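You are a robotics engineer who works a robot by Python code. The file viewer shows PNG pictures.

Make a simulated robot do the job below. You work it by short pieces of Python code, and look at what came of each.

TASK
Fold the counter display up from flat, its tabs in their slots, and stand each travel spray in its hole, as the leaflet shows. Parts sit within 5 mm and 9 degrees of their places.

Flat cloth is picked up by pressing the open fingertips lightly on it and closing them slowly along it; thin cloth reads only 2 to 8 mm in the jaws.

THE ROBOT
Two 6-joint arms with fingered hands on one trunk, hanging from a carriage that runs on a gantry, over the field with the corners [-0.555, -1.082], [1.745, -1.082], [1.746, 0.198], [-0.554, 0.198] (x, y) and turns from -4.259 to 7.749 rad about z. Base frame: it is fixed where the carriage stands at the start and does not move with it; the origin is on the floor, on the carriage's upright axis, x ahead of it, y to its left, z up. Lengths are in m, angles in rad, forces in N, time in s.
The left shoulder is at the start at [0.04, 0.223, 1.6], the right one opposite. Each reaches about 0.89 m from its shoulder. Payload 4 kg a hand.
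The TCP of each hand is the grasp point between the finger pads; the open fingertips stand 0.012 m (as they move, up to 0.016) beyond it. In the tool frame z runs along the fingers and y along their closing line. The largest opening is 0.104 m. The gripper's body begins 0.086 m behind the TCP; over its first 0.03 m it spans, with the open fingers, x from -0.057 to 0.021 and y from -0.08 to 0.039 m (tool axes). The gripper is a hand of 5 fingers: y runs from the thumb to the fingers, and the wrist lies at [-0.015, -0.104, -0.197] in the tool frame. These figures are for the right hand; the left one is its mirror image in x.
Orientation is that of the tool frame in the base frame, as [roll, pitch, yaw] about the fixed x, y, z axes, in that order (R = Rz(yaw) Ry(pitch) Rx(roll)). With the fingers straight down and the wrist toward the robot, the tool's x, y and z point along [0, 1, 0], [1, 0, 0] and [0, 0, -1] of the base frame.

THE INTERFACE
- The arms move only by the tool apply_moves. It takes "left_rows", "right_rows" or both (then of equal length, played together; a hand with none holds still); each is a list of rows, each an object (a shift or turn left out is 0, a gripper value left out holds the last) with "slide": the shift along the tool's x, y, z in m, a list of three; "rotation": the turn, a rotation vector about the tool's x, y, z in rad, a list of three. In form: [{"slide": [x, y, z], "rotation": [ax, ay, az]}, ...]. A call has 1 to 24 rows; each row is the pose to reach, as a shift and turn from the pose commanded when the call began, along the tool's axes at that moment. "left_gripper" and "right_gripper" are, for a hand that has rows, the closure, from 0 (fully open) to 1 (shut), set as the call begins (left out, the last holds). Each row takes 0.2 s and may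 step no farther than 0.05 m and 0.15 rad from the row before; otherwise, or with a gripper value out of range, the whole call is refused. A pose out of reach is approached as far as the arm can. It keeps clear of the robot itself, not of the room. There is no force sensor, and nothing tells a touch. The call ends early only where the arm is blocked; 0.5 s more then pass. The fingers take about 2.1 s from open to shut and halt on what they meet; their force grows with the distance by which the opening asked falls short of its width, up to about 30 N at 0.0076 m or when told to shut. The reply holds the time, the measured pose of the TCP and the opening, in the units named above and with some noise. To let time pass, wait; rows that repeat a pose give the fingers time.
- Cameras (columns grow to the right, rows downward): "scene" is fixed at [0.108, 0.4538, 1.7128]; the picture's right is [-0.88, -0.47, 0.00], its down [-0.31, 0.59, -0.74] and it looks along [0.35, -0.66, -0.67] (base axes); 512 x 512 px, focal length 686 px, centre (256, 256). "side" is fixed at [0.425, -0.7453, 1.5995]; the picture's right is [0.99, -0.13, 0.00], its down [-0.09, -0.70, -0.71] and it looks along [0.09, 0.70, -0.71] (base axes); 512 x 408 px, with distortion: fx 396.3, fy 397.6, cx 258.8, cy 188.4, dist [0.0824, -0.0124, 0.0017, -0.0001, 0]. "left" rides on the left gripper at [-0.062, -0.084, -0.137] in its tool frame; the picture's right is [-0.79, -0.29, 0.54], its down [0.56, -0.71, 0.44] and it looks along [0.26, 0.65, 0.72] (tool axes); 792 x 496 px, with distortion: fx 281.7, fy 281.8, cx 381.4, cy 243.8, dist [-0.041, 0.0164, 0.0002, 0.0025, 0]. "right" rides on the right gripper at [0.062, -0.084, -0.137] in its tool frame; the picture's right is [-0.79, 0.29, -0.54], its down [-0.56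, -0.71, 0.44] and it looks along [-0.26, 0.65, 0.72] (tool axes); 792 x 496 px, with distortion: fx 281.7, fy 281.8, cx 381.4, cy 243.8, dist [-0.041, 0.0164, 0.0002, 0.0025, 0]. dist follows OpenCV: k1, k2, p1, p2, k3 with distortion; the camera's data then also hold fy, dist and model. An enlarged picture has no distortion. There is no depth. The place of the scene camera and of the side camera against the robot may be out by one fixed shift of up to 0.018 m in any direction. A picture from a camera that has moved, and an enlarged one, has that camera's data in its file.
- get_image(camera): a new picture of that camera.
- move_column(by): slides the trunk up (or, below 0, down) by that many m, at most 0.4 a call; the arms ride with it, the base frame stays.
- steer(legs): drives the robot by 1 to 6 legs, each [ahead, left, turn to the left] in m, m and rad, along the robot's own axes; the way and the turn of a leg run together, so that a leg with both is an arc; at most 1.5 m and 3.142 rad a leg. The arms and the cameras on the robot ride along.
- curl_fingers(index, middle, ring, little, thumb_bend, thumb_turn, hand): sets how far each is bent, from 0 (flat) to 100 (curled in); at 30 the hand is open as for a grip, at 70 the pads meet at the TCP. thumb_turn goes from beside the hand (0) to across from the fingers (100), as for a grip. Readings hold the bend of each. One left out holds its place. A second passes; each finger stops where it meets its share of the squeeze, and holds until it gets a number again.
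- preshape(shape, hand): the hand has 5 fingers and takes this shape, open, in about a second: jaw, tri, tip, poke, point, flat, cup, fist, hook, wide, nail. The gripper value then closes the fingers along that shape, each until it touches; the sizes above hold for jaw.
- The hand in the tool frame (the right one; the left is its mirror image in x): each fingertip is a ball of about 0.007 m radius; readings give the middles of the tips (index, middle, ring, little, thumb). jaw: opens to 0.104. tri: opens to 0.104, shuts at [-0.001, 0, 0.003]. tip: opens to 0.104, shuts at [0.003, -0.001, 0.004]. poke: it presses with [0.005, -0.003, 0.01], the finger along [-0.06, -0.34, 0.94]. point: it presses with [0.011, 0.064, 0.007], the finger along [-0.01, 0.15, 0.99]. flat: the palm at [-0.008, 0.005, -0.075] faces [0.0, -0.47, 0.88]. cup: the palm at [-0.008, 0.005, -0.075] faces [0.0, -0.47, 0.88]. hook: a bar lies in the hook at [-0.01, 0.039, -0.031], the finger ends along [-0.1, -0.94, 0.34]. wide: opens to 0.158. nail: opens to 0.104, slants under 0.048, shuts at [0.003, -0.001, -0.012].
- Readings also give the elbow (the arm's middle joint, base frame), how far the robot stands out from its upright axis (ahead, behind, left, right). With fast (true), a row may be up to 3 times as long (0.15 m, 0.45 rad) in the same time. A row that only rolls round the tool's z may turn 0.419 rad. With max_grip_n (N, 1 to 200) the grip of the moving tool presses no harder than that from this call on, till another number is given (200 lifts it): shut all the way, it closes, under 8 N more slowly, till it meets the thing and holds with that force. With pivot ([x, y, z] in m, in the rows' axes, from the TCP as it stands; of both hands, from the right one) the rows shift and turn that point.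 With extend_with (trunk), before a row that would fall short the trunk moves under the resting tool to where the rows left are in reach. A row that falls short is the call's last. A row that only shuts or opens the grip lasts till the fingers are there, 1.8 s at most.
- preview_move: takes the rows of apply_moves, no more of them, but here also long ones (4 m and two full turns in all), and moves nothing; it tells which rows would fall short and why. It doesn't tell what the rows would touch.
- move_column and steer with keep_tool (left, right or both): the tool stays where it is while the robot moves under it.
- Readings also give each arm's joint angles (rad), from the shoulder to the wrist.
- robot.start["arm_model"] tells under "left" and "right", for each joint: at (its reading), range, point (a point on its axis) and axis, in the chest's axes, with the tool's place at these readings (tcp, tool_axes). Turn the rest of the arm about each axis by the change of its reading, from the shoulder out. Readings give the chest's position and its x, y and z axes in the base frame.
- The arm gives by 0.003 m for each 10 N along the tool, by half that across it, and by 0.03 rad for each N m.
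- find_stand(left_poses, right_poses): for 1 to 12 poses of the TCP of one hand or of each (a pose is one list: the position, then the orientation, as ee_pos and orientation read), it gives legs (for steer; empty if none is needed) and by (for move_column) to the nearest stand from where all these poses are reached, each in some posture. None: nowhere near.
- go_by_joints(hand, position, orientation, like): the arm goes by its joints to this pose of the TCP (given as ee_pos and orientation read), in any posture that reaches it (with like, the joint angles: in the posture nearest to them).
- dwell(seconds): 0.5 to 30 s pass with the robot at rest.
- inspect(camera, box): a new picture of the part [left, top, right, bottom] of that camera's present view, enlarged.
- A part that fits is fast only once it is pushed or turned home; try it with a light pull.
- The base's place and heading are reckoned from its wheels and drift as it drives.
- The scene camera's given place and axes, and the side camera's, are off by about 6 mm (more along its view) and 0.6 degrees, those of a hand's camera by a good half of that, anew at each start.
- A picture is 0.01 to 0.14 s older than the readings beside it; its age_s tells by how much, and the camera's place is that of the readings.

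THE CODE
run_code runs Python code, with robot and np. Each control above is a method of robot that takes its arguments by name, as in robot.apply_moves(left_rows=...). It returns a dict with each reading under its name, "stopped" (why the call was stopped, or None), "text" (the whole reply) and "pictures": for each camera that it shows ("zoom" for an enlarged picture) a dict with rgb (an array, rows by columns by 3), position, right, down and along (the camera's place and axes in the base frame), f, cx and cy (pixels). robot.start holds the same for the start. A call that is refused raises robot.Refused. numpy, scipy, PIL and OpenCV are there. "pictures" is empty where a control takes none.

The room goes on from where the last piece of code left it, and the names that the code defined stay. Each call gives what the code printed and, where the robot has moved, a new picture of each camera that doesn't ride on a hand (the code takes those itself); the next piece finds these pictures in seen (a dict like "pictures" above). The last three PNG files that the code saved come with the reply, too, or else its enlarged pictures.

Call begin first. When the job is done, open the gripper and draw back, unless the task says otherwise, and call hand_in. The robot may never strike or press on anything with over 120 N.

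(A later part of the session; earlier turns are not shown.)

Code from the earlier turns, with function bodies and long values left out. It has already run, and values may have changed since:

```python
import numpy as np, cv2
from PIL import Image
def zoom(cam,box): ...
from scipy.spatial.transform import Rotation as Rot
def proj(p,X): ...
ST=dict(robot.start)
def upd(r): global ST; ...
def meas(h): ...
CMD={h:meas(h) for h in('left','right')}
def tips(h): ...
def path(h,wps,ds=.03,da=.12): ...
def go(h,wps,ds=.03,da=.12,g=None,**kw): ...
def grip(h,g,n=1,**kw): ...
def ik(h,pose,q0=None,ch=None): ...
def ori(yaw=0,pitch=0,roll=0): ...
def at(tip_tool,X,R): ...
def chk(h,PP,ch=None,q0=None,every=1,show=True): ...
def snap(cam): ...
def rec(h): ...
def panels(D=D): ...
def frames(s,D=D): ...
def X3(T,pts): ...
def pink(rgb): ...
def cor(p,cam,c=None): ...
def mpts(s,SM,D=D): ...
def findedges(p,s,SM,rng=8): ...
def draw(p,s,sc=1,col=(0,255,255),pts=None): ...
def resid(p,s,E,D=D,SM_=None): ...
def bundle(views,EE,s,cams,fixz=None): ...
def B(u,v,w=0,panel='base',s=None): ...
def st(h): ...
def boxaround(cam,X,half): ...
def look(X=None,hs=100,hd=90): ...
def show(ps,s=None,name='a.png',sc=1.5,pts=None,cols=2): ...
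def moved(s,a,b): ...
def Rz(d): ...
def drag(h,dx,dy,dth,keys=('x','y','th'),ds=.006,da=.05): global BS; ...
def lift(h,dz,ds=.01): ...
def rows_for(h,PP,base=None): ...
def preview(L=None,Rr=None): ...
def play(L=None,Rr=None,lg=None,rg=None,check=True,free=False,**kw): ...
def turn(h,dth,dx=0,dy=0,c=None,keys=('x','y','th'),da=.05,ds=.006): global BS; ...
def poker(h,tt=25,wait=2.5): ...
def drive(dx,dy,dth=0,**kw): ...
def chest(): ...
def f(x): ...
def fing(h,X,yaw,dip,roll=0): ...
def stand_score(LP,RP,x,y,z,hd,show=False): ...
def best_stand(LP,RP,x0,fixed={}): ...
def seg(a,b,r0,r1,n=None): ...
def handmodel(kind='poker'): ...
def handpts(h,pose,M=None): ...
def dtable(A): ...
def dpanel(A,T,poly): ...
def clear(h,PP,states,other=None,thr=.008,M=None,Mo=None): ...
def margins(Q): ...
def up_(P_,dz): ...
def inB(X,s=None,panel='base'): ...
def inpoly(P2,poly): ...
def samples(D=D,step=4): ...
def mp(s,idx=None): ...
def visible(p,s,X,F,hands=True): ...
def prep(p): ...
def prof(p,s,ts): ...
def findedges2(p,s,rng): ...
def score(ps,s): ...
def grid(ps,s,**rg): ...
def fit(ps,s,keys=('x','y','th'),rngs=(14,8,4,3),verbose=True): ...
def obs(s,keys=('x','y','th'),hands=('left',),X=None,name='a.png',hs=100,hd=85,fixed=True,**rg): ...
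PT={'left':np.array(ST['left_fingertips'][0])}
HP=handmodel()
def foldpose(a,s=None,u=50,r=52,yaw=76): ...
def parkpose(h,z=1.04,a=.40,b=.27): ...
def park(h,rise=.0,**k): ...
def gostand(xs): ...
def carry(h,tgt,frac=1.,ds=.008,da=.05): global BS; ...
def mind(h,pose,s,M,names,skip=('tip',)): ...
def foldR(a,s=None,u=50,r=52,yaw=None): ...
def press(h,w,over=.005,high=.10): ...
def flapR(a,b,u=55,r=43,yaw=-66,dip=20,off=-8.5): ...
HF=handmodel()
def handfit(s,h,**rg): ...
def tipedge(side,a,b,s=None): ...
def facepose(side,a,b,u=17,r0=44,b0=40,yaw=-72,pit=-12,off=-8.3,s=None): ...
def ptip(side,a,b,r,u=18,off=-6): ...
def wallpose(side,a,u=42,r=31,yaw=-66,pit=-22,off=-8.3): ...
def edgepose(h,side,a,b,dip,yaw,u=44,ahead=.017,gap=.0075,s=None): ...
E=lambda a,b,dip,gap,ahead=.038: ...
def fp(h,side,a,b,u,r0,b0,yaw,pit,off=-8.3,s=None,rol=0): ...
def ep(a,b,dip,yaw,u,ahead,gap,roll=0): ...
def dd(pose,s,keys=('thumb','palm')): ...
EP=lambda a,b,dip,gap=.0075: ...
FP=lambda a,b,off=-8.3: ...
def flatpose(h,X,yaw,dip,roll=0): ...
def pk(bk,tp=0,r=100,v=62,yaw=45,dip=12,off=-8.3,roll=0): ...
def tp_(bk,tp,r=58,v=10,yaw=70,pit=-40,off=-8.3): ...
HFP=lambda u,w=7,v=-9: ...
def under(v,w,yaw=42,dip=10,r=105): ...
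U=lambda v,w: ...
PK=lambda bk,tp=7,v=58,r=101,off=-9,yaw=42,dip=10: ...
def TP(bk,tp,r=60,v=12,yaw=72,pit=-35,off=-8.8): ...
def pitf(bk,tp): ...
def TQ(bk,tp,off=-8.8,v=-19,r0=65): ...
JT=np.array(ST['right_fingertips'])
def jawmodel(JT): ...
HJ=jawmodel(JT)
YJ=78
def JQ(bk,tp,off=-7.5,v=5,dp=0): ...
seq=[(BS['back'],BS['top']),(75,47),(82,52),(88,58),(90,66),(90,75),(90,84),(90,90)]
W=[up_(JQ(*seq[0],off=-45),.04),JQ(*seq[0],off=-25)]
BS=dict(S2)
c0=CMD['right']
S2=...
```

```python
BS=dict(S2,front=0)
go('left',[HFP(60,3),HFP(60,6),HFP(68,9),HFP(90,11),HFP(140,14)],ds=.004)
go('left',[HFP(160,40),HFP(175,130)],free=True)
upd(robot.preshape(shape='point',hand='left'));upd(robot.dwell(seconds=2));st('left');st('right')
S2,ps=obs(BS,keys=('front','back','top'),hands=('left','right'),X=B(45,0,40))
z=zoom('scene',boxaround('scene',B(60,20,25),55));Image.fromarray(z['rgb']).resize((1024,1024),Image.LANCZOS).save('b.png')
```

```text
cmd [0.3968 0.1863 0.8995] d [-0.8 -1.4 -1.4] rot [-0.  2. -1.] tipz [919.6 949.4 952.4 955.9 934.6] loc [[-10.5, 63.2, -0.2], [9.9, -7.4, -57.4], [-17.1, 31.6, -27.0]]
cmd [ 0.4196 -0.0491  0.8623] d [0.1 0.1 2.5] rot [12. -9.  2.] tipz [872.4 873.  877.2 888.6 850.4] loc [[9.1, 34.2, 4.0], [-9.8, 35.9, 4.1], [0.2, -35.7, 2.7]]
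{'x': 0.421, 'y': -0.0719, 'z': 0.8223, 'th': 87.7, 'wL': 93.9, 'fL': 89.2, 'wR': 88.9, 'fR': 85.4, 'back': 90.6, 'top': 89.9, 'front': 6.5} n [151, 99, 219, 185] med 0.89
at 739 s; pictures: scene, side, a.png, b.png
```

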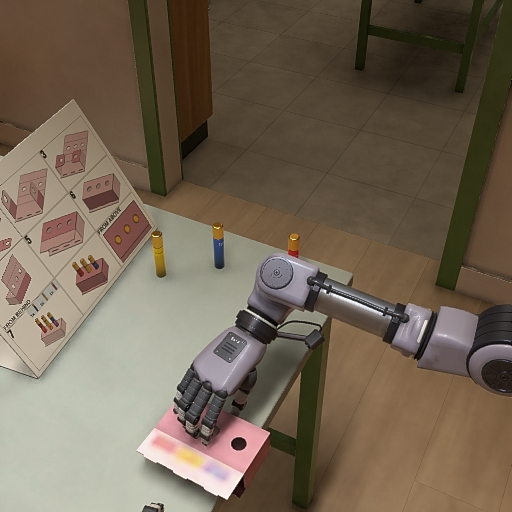

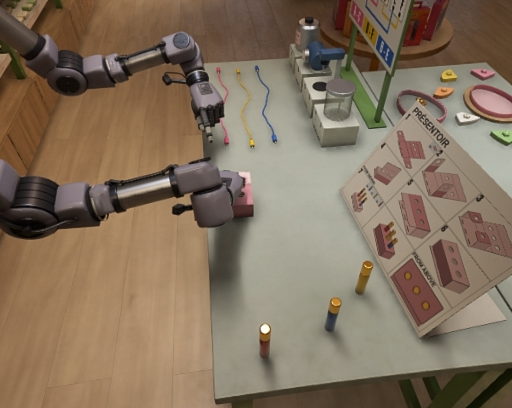

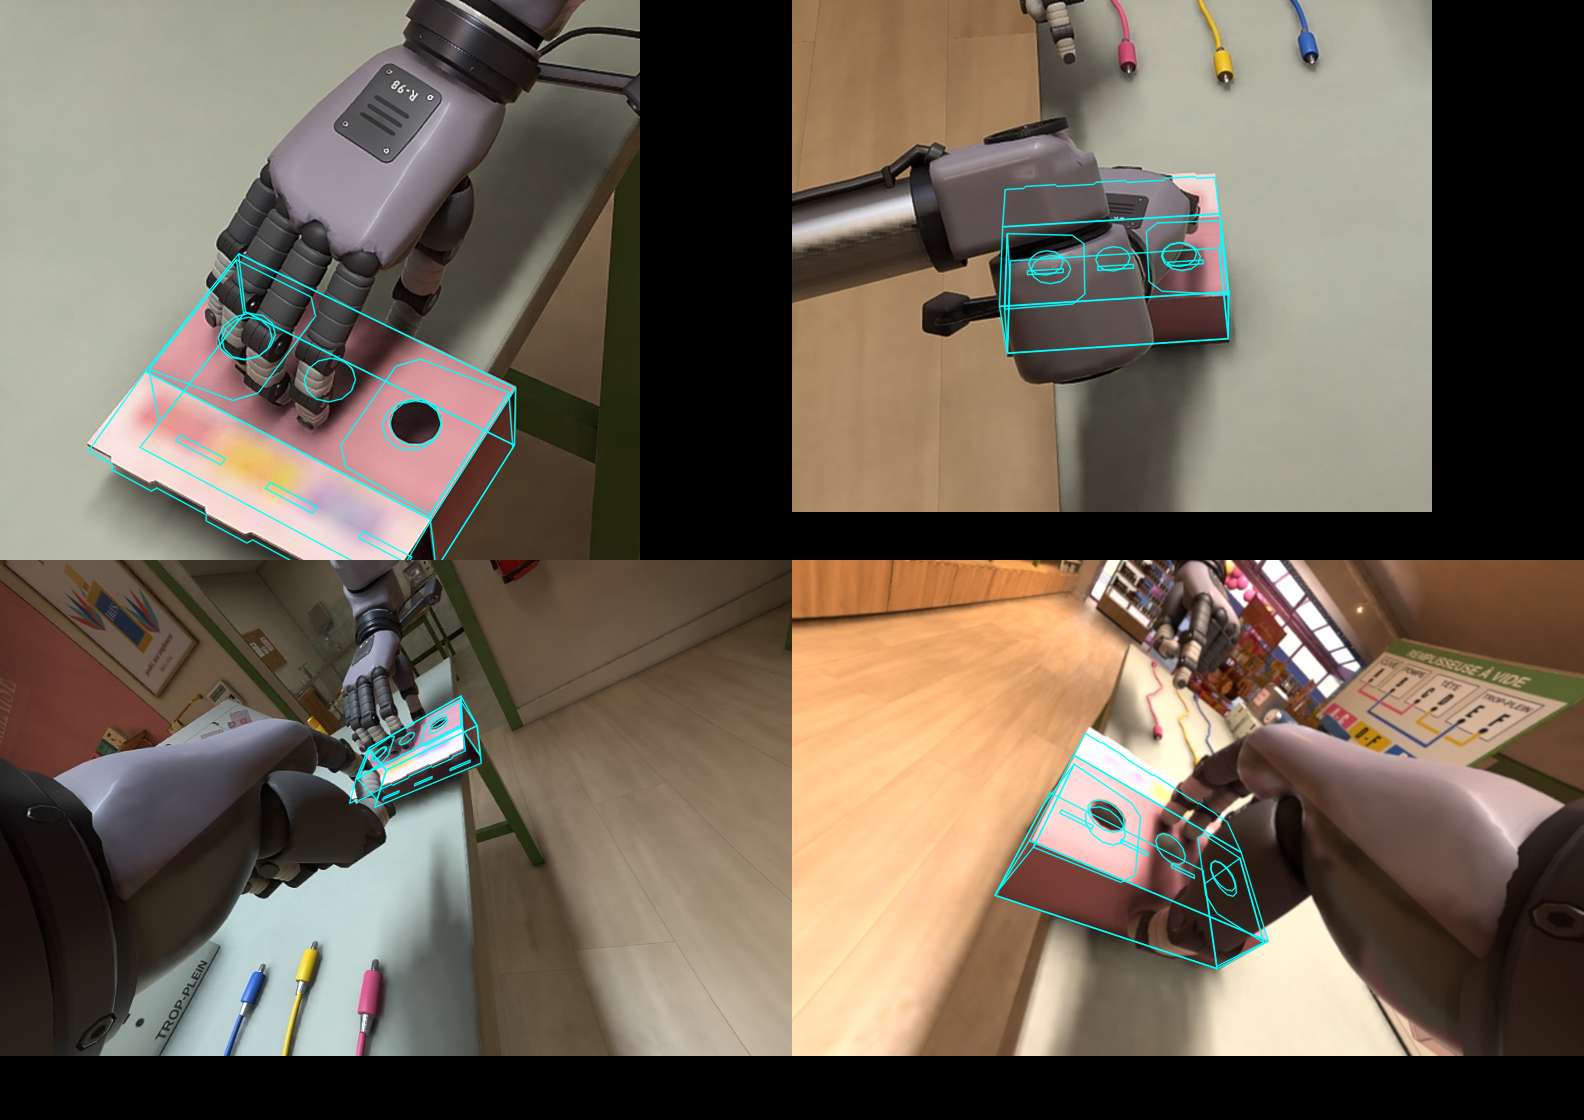

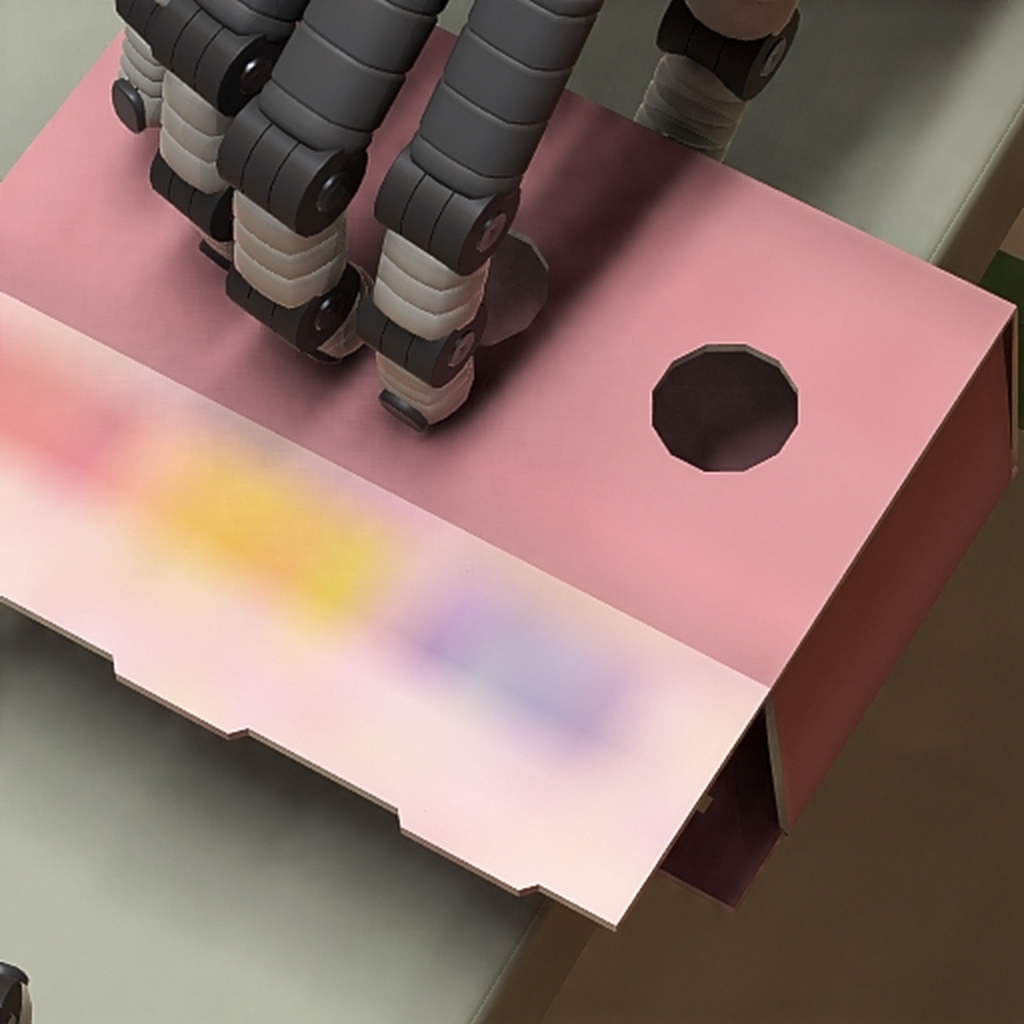

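```python
BS=dict(S2,front=1)
def FQ(fr,tp=None,off=-7.5,v=6,r0=37,s=None):
    s=dict(BS if s is None else s,front=fr)
    if tp is not None: s['top']=tp
    w=s['back']+s['top']+fr-180
    pit=np.interp(w,[0,90],[-6,-21]);r=r0-7*np.radians(w+(pit+6))
    return at(PT['left'],B(-121.5-r,v,off,'front',s),ori(-76,pit))
for f in (1,30,55,75,90): print(f,end=' ');clear('left',[FQ(f)],[dict(BS,front=f)],M=HP,other=meas('right'),Mo=HJ,thr=.015)
print([ik('left',FQ(f),np.array(ST['left_joint angles']),chest())[0].round(2) for f in (1,55,90)])
go('left',[FQ(1,off=-70),FQ(1,off=-30)],free=True);go('left',[FQ(1,off=-13)],ds=.006,free=True)
go('left',[FQ(f) for f in (1,8,16,24,32,40,48,55)],ds=.003);st('left');st('right')
S2,ps=obs(dict(BS,front=53),hands=('left','right'),X=B(55,0,25),front=np.arange(20,75,2))
print(inB(tips('left')[0],S2,'front'))
z=zoom('scene',boxaround('scene',B(70,20,20),55));Image.fromarray(z['rgb']).resize((1024,1024),Image.LANCZOS).save('b.png')
```

```text
1 left clear: {'tip/front': (-1.5, 0), 'index/front': (11.9, 0)}
30 left clear: {'tip/front': (-1.4, 0), 'index/front': (13.8, 0)}
55 left clear: {'tip/front': (-1.3, 0), 'index/front': (13.2, 0)}
75 left clear: {'tip/table': (13.2, 0), 'tip/base': (12.1, 0), 'tip/front': (-1.1, 0), 'index/front': (11.3, 0), 'thumb/table': (13.8, 0)}
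90 left clear: {'tip/table': (11.8, 0), 'tip/base': (10.5, 0), 'tip/front': (-1.0, 0), 'index/front': (9.2, 0), 'thumb/table': (9.9, 0)}
[array([ 0.52, -0.13,  0.  ,  1.22,  0.62, -1.54, -1.29]), array([ 0.52, -0.08,  0.  ,  1.06,  0.83, -1.4 , -1.43]), array([ 0.53, -0.07,  0.  ,  0.95,  0.96, -1.34, -1.52])]
cmd [0.4151 0.0892 0.8295] d [0.  1.1 1.9] rot [-5.  1.  1.] tipz [846.4 884.7 889.1 892.6 865.9] loc [[-11.0, 60.8, 1.3], [9.9, -7.4, -57.4], [-17.1, 31.6, -27.0]]
cmd [ 0.4196 -0.0491  0.8623] d [ 1.2 -0.2  3.3] rot [12. -9.  1.] tipz [873.2 873.  878.  889.4 851.2] loc [[9.1, 34.2, 4.0], [-10.0, 34.8, 4.5], [0.2, -35.7, 2.7]]
grid ['front'] (np.int64(52),)
{'x': 0.4212, 'y': -0.0722, 'z': 0.8223, 'th': 87.7, 'wL': 93.9, 'fL': 89.2, 'wR': 88.9, 'fR': 85.4, 'back': 90.6, 'top': 89.9, 'front': 49.1} n [200, 100, 151, 209] med 0.88
[[-155.5619    6.4705   -6.5197]]
at 746 s; pictures: scene, side, a.png, b.png
```

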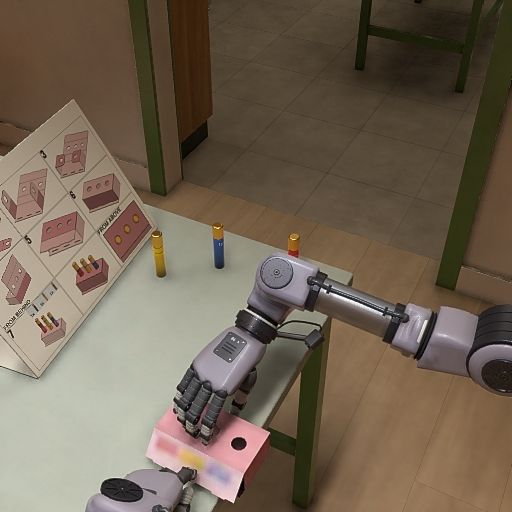

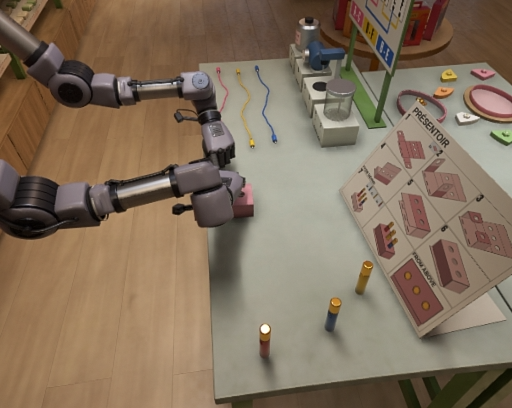

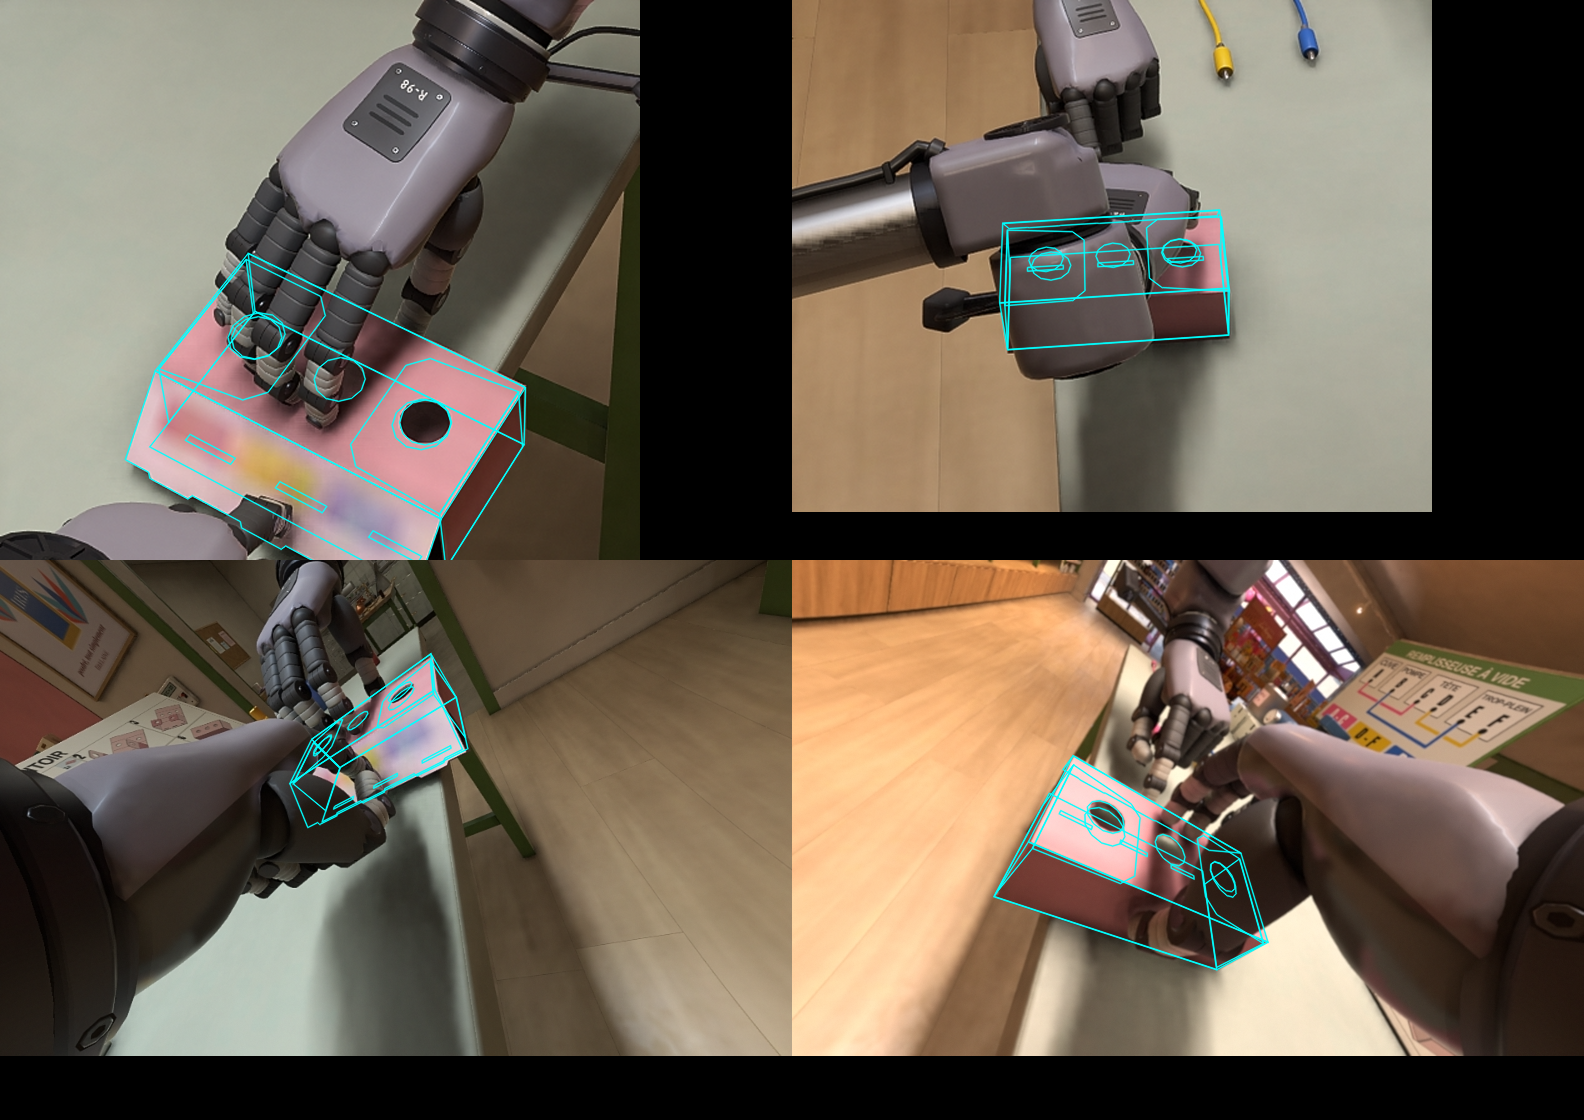

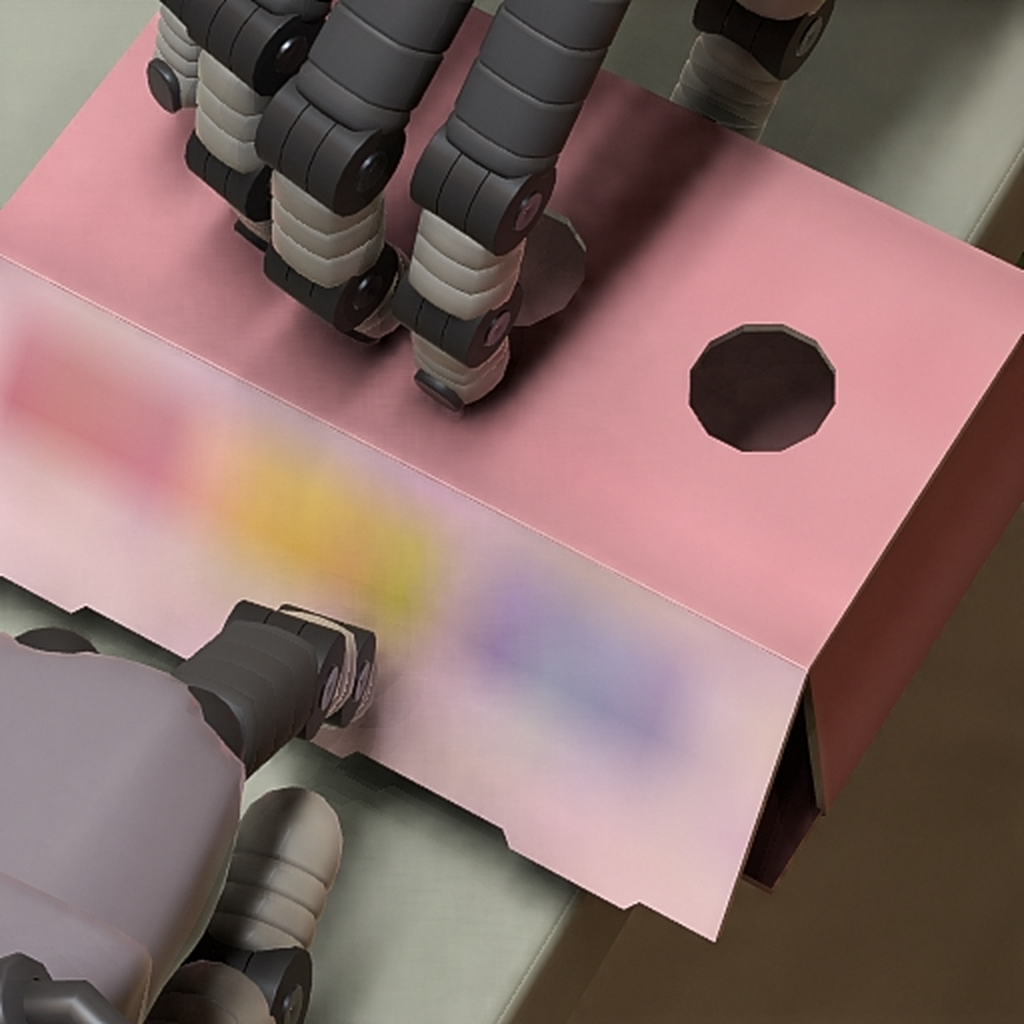

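```python
BS=dict(S2)
go('left',[FQ(f) for f in (59,63,67)],ds=.003);st('left');st('right')
S2,ps=obs(dict(BS,front=62),hands=('left','right'),X=B(55,0,25),front=np.arange(45,80,2),name=None)
print(inB(tips('left')[0],S2,'front'))
def closeup(name='b.png',s=None):
    a=zoom('scene',boxaround('scene',B(75,55,15),30));b=zoom('scene',boxaround('scene',B(80,-55,15),30))
    p=cor(snap('left'),'left');uv=proj(p,B(75,55,15)[None])[0] if True else None
    bx=[int(uv[0]-60),int(uv[1]-60),int(uv[0]+60),int(uv[1]+60)];c=zoom('left',bx)
    ims=[np.array(Image.fromarray(q['rgb']).resize((640,640),Image.LANCZOS)) for q in(b,a,c)]
    Image.fromarray(np.hstack(ims)).save(name)
closeup()
```

```text
cmd [0.415  0.0828 0.824 ] d [-0.5  1.5 -1.2] rot [-5.  6.  1.] tipz [842.6 875.3 879.5 882.8 858.2] loc [[-10.6, 63.0, -0.9], [9.9, -7.4, -57.4], [-17.1, 31.6, -27.0]]
cmd [ 0.4196 -0.0491  0.8623] d [ 1.2 -0.5  3.3] rot [12. -9.  1.] tipz [873.2 873.8 878.  889.4 851.2] loc [[9.1, 34.2, 4.0], [-9.6, 36.8, 4.4], [0.2, -35.7, 2.7]]
grid ['front'] (np.int64(65),)
{'x': 0.4214, 'y': -0.0722, 'z': 0.8223, 'th': 87.8, 'wL': 93.9, 'fL': 89.2, 'wR': 88.9, 'fR': 85.4, 'back': 90.6, 'top': 89.9, 'front': 64.3} n [201, 101, 157, 204] med 0.6
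[[-153.2395    6.2245   -7.5196]]
at 747 s; pictures: scene, side, b.png
```

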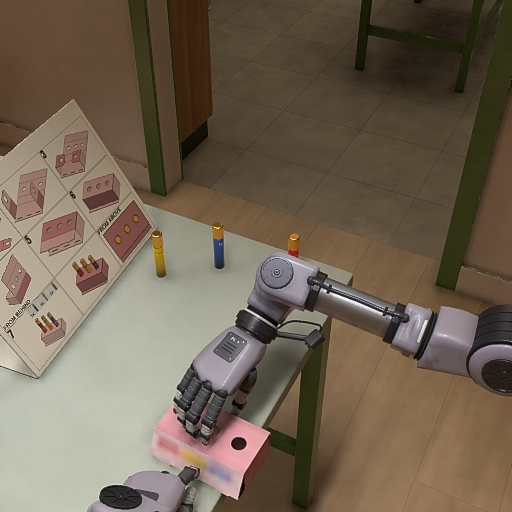

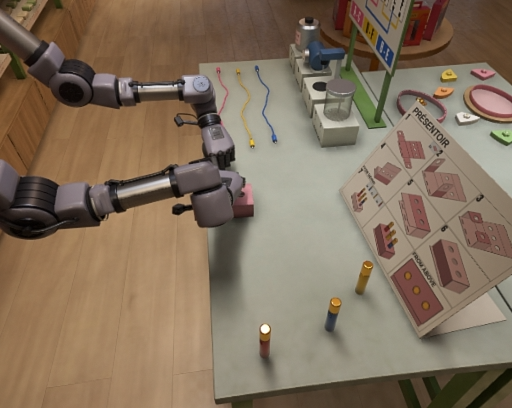

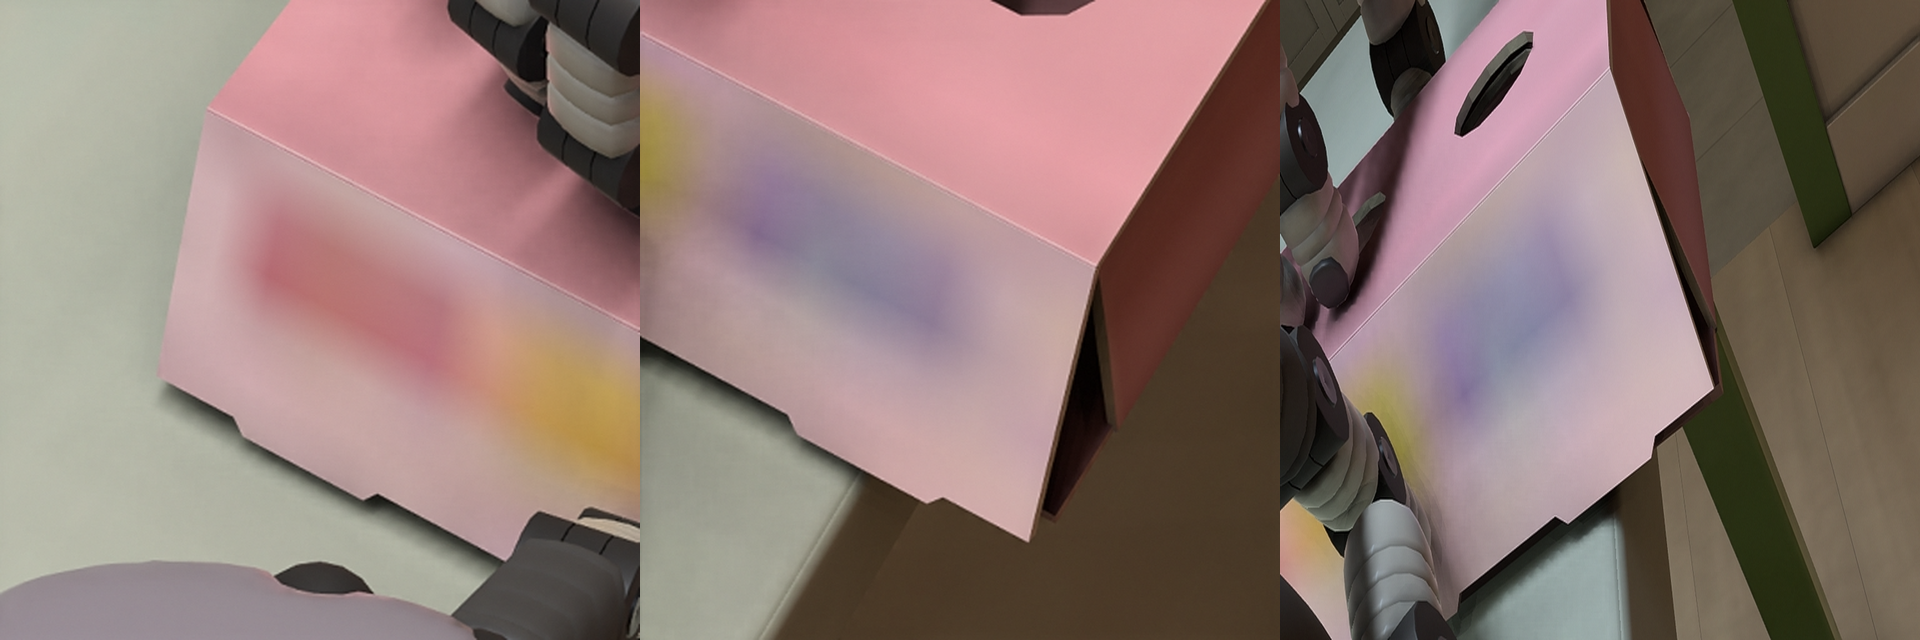

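```python
BS=dict(S2)
R_down=CMD['right'];tipR=R_down[0]+R_down[1]@JT[0]
def RU(t): return at(JT[0],tipR+[0,0,.007*t],ori(YJ,-18.6-5.5*t))
print(RU(0)[0]-R_down[0],Rot.from_matrix(RU(0)[1]@R_down[1].T).as_rotvec(),[inB(RU(t)[0]+RU(t)[1]@JT[4],BS,'base').round(1) for t in(0,1)])
clear('right',[RU(1)],[dict(BS,top=86.5)],M=HJ,thr=.03)
L0=CMD['left'];ts=[.25,.5,.75,1]
LP=[FQ(67,off=-7.5,tp=BS['top']-3.4*max(0,(t-.4)/.6)) for t in ts]
LP=[(L0[0]+[0,0,.0045*max(0,(t-.4)/.6)],L0[1]) for t in ts]
play(L=LP,Rr=[RU(t) for t in ts]);st('left');st('right')
S2,ps=obs(dict(BS,top=86.5,front=68),keys=('back',),hands=('left','right'),X=B(55,0,25),top=np.arange(82,92,1),front=np.arange(55,80,2))
print(inB(tips('left')[0],S2,'front'),inB(tips('right')[0],S2,'top'),inB(tips('right')[4],S2,'back'))
closeup()
```

```text
[-0.     -0.      0.0001] [-0.0015  0.0003  0.    ] [array([[-9.5,  8.5, 26.1]]), array([[-7.1,  8.1, 26.7]])]
right clear: {'fingers/fL': (12.2, 0), 'fingers/wR': (28.6, 0), 'fingers/fR': (3.1, 0), 'fingers/top': (-3.7, 0), 'fingers/front': (9.3, 0), 'thumb/table': (21.0, 0), 'thumb/base': (20.6, 0), 'thumb/fL': (10.5, 0), 'thumb/back': (-1.1, 0), 'thumb/top': (9.7, 0)}
cmd [0.415  0.0828 0.8285] d [-1.3  1.2  0.5] rot [-4.  5.  1.] tipz [848.8 881.5 885.7 889.1 864.3] loc [[-10.6, 63.0, -0.9], [9.9, -7.4, -57.4], [-17.1, 31.6, -27.0]]
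cmd [ 0.4198 -0.0483  0.866 ] d [-0.3 -1.  -0. ] rot [-2.  0.  1.] tipz [876.2 876.2 880.9 891.8 848. ] loc [[9.1, 34.2, 4.0], [-10.2, 34.8, 4.3], [-1.0, -38.8, 2.4]]
grid ['top', 'front'] (np.int64(90), np.int64(59))
{'x': 0.4213, 'y': -0.0732, 'z': 0.8223, 'th': 87.6, 'wL': 93.9, 'fL': 89.2, 'wR': 88.9, 'fR': 85.4, 'back': 87.0, 'top': 94.0, 'front': 53.4} n [209, 95, 164, 215] med 0.8
[[-150.5109    7.2761   -8.5031]] [[-106.506     6.2979   -8.5888]] [[-26.2338   7.5084  -8.9946]]
at 748 s; pictures: scene, side, a.png, b.png
```

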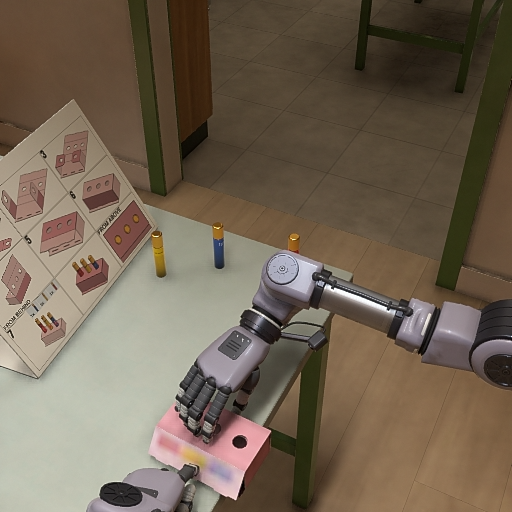

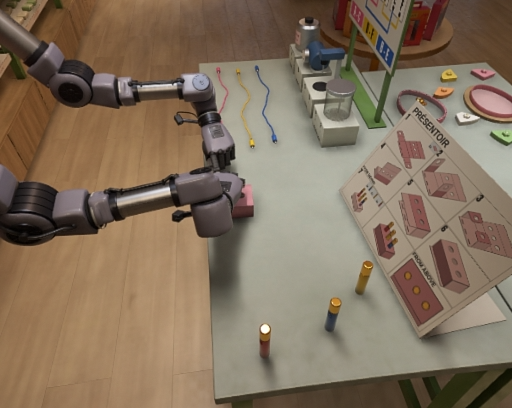

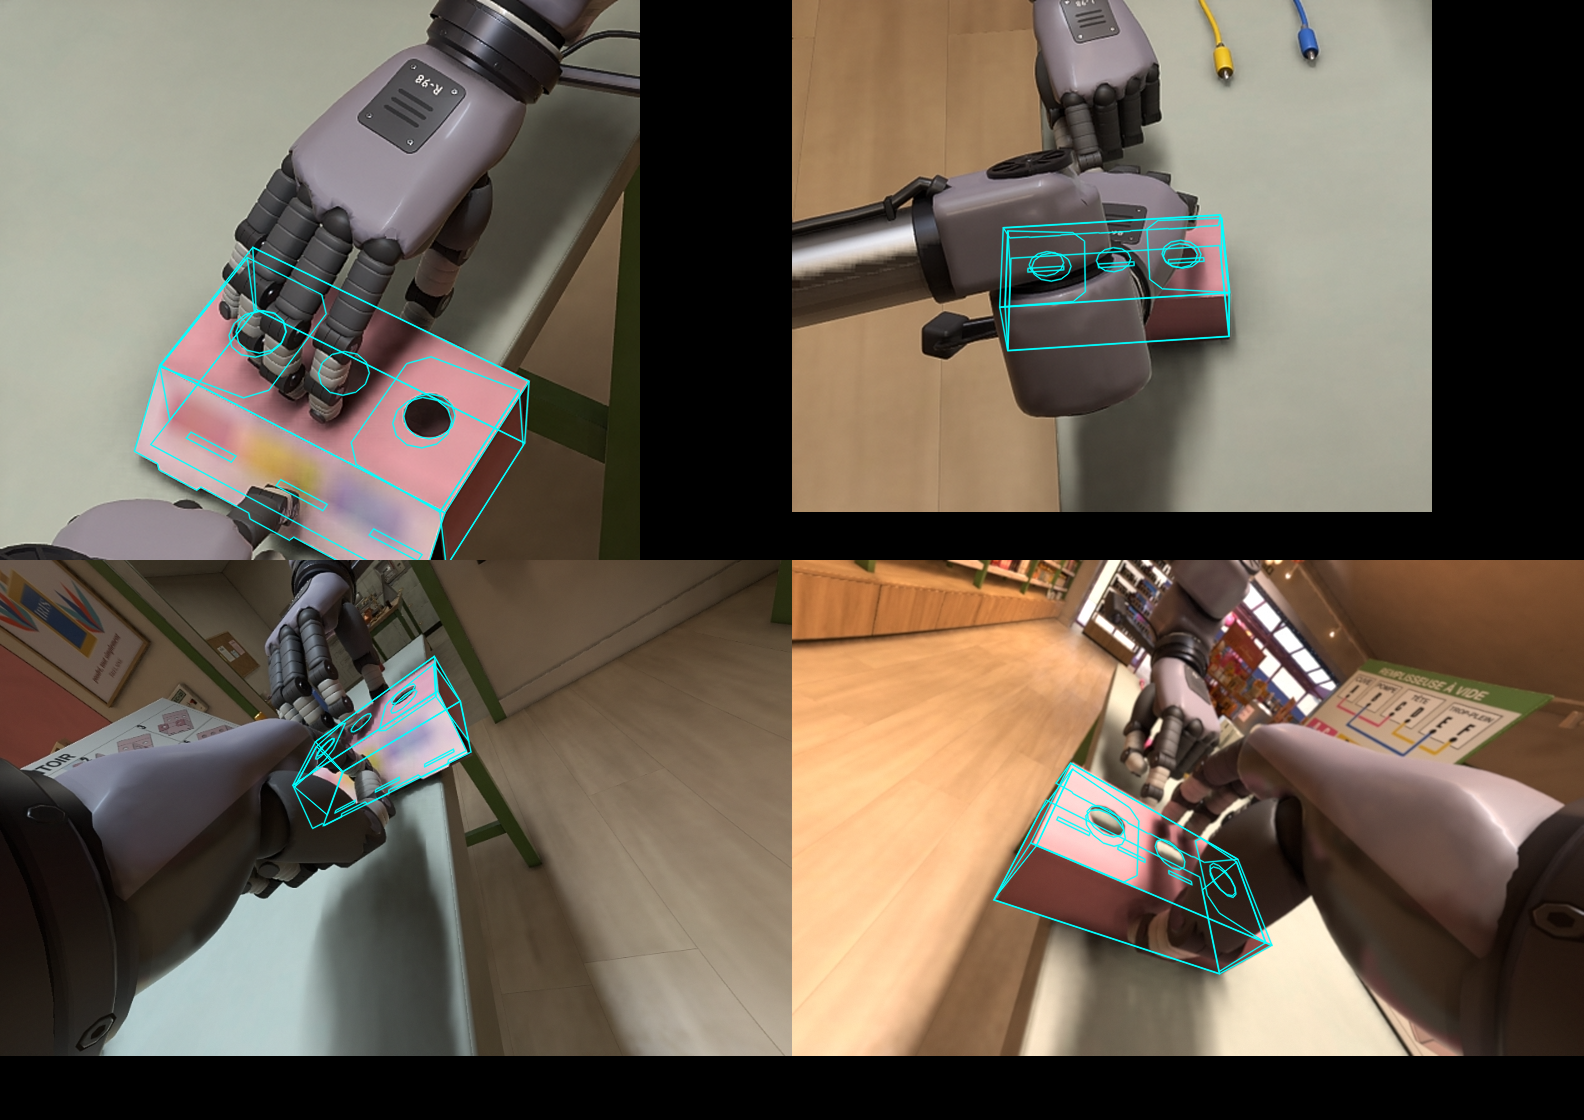

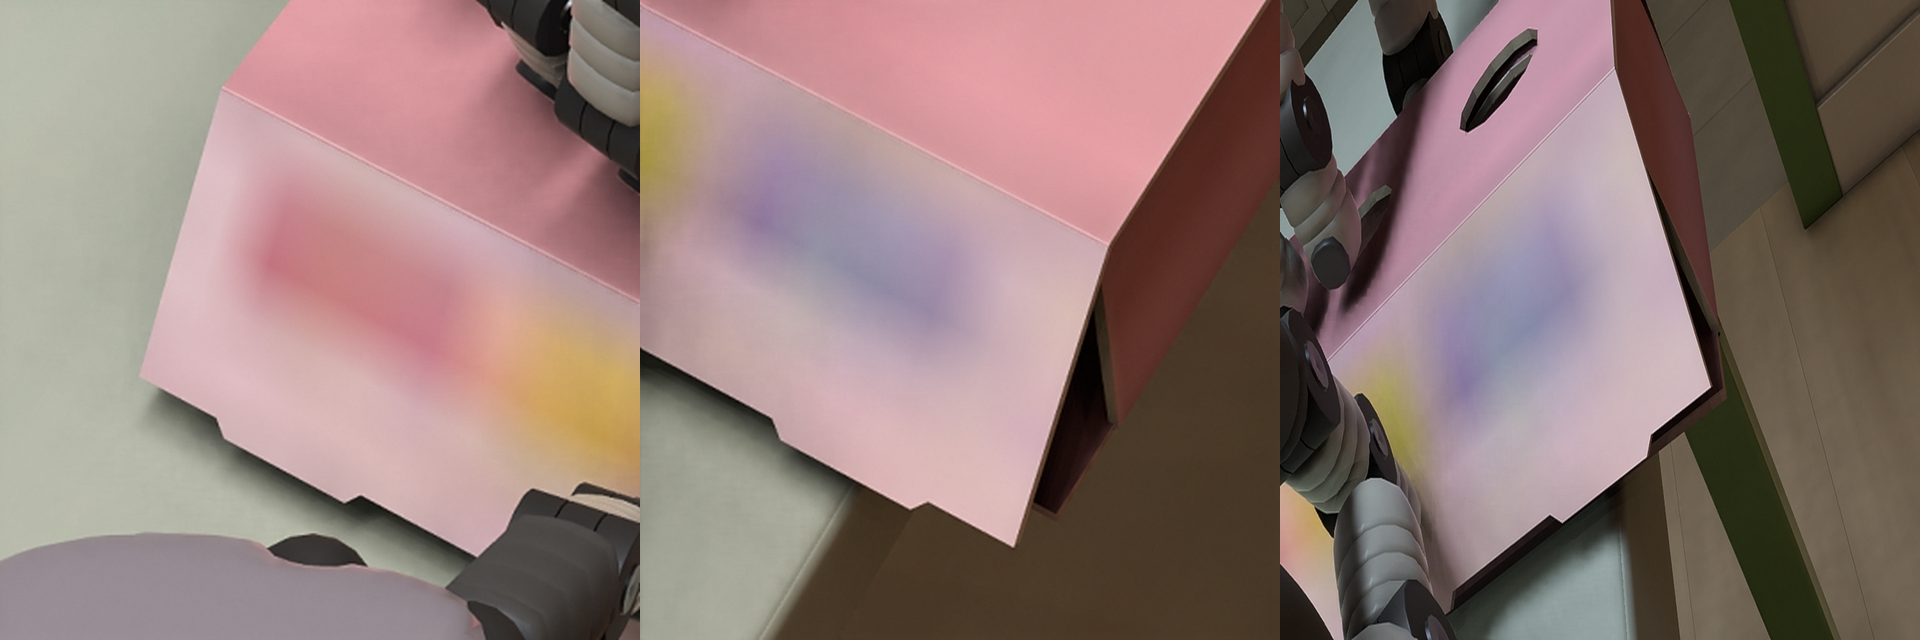

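```python
BS=dict(S2)
print(inB(tips('left')[0],BS,'base'),inB(CMD['left'][0]+CMD['left'][1]@PT['left'],BS,'base'))
def LQ(u,w,pit=-19,v=6.5): return at(PT['left'],B(u,v,w),ori(-76,pit))
go('left',[LQ(92,25.5,-17.5),LQ(89,25.3,-18)],ds=.002);st('left');st('right')
S2,ps=obs(dict(BS,top=92,back=87,front=68),keys=('back','top'),hands=('left','right'),X=B(55,0,25),front=np.arange(55,84,2),name=None)
print(inB(tips('left')[0],S2,'base'),inB(tips('left')[0],S2,'front'),inB(tips('right')[0],S2,'top'),inB(tips('right')[4],S2,'back'))
closeup()
```

```text
[[96.3999  7.2761 26.456 ]] [[94.9233  6.3775 25.3853]]
cmd [0.4147 0.0766 0.8277] d [-1.4  1.6 -0.2] rot [-0.  4. -5.] tipz [847.3 879.8 884.  887.4 863. ] loc [[-11.4, 62.0, -0.7], [9.9, -7.4, -57.4], [-17.1, 31.6, -27.0]]
cmd [ 0.4198 -0.0483  0.866 ] d [-0.5 -1.5 -0.1] rot [-3.  3. -0.] tipz [876.1 876.1 880.7 891.5 847.7] loc [[9.1, 34.2, 4.0], [-10.2, 34.8, 4.3], [-0.5, -37.7, 3.2]]
grid ['front'] (np.int64(69),)
{'x': 0.4201, 'y': -0.0739, 'z': 0.8223, 'th': 87.7, 'wL': 93.9, 'fL': 89.2, 'wR': 88.9, 'fR': 85.4, 'back': 87.0, 'top': 94.5, 'front': 63.0} n [210, 100, 172, 220] med 0.86
[[92.0974  7.4965 25.0369]] [[-147.4766    7.4965   -9.3195]] [[-106.7377    5.1038   -8.9703]] [[-25.8106   6.8891  -7.3631]]
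at 749 s; pictures: scene, side, b.png
```

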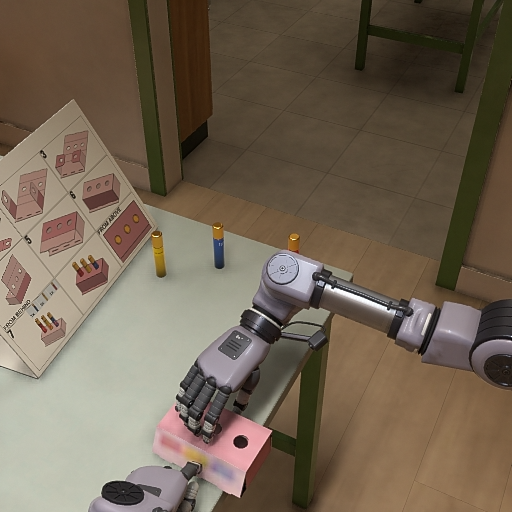

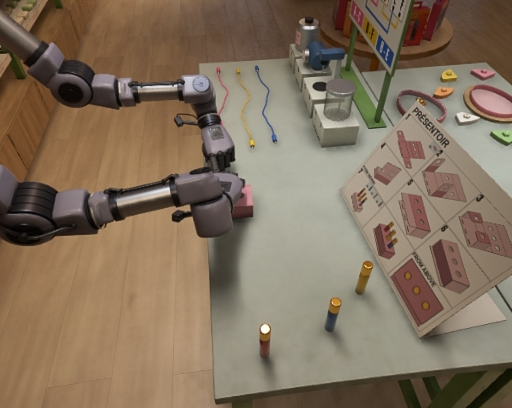

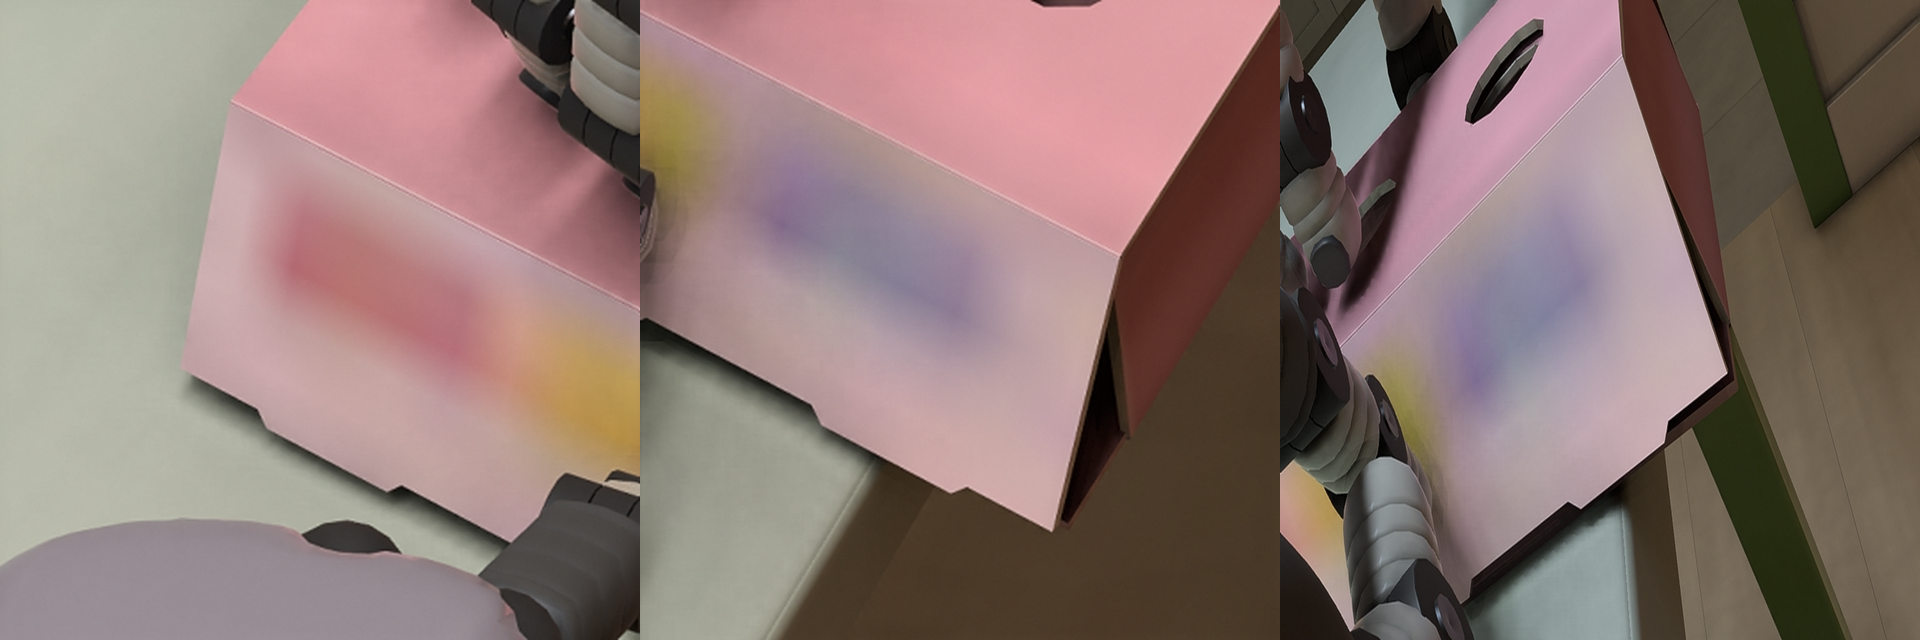

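```python
BS=dict(S2)
go('left',[LQ(87,25,-18.5),LQ(84.5,24.5,-19)],ds=.0015);st('left');st('right')
S2,ps=obs(dict(BS,front=72),keys=('back','top'),hands=('left','right'),X=B(55,0,25),front=np.arange(55,88,2),name=None)
print(inB(tips('left')[0],S2,'base'),inB(tips('left')[0],S2,'front'),inB(tips('right')[0],S2,'top'),inB(tips('right')[4],S2,'back'))
closeup()
```

```text
cmd [0.4132 0.0711 0.8258] d [-1.2  1.8  0.6] rot [-4. -2. -5.] tipz [847.5 878.2 882.4 885.8 862.3] loc [[-11.4, 62.0, -0.7], [9.9, -7.4, -57.4], [-17.1, 31.6, -27.0]]
cmd [ 0.4198 -0.0483  0.866 ] d [-0.6 -2.4 -0.1] rot [-5.  3. -0.] tipz [876.1 876.  880.6 891.5 848. ] loc [[9.1, 34.2, 4.0], [-10.2, 34.8, 4.3], [-0.6, -38.4, 2.6]]
grid ['front'] (np.int64(71),)
{'x': 0.4212, 'y': -0.0755, 'z': 0.8223, 'th': 89.1, 'wL': 93.9, 'fL': 89.2, 'wR': 88.9, 'fR': 85.4, 'back': 87.6, 'top': 93.9, 'front': 68.9} n [233, 97, 175, 211] med 0.79
[[88.9228  7.9852 25.1679]] [[-145.0575    7.9852   -8.5009]] [[-107.0537    5.0371   -8.8888]] [[-26.066    8.4418  -7.6973]]
at 751 s; pictures: scene, side, b.png
```

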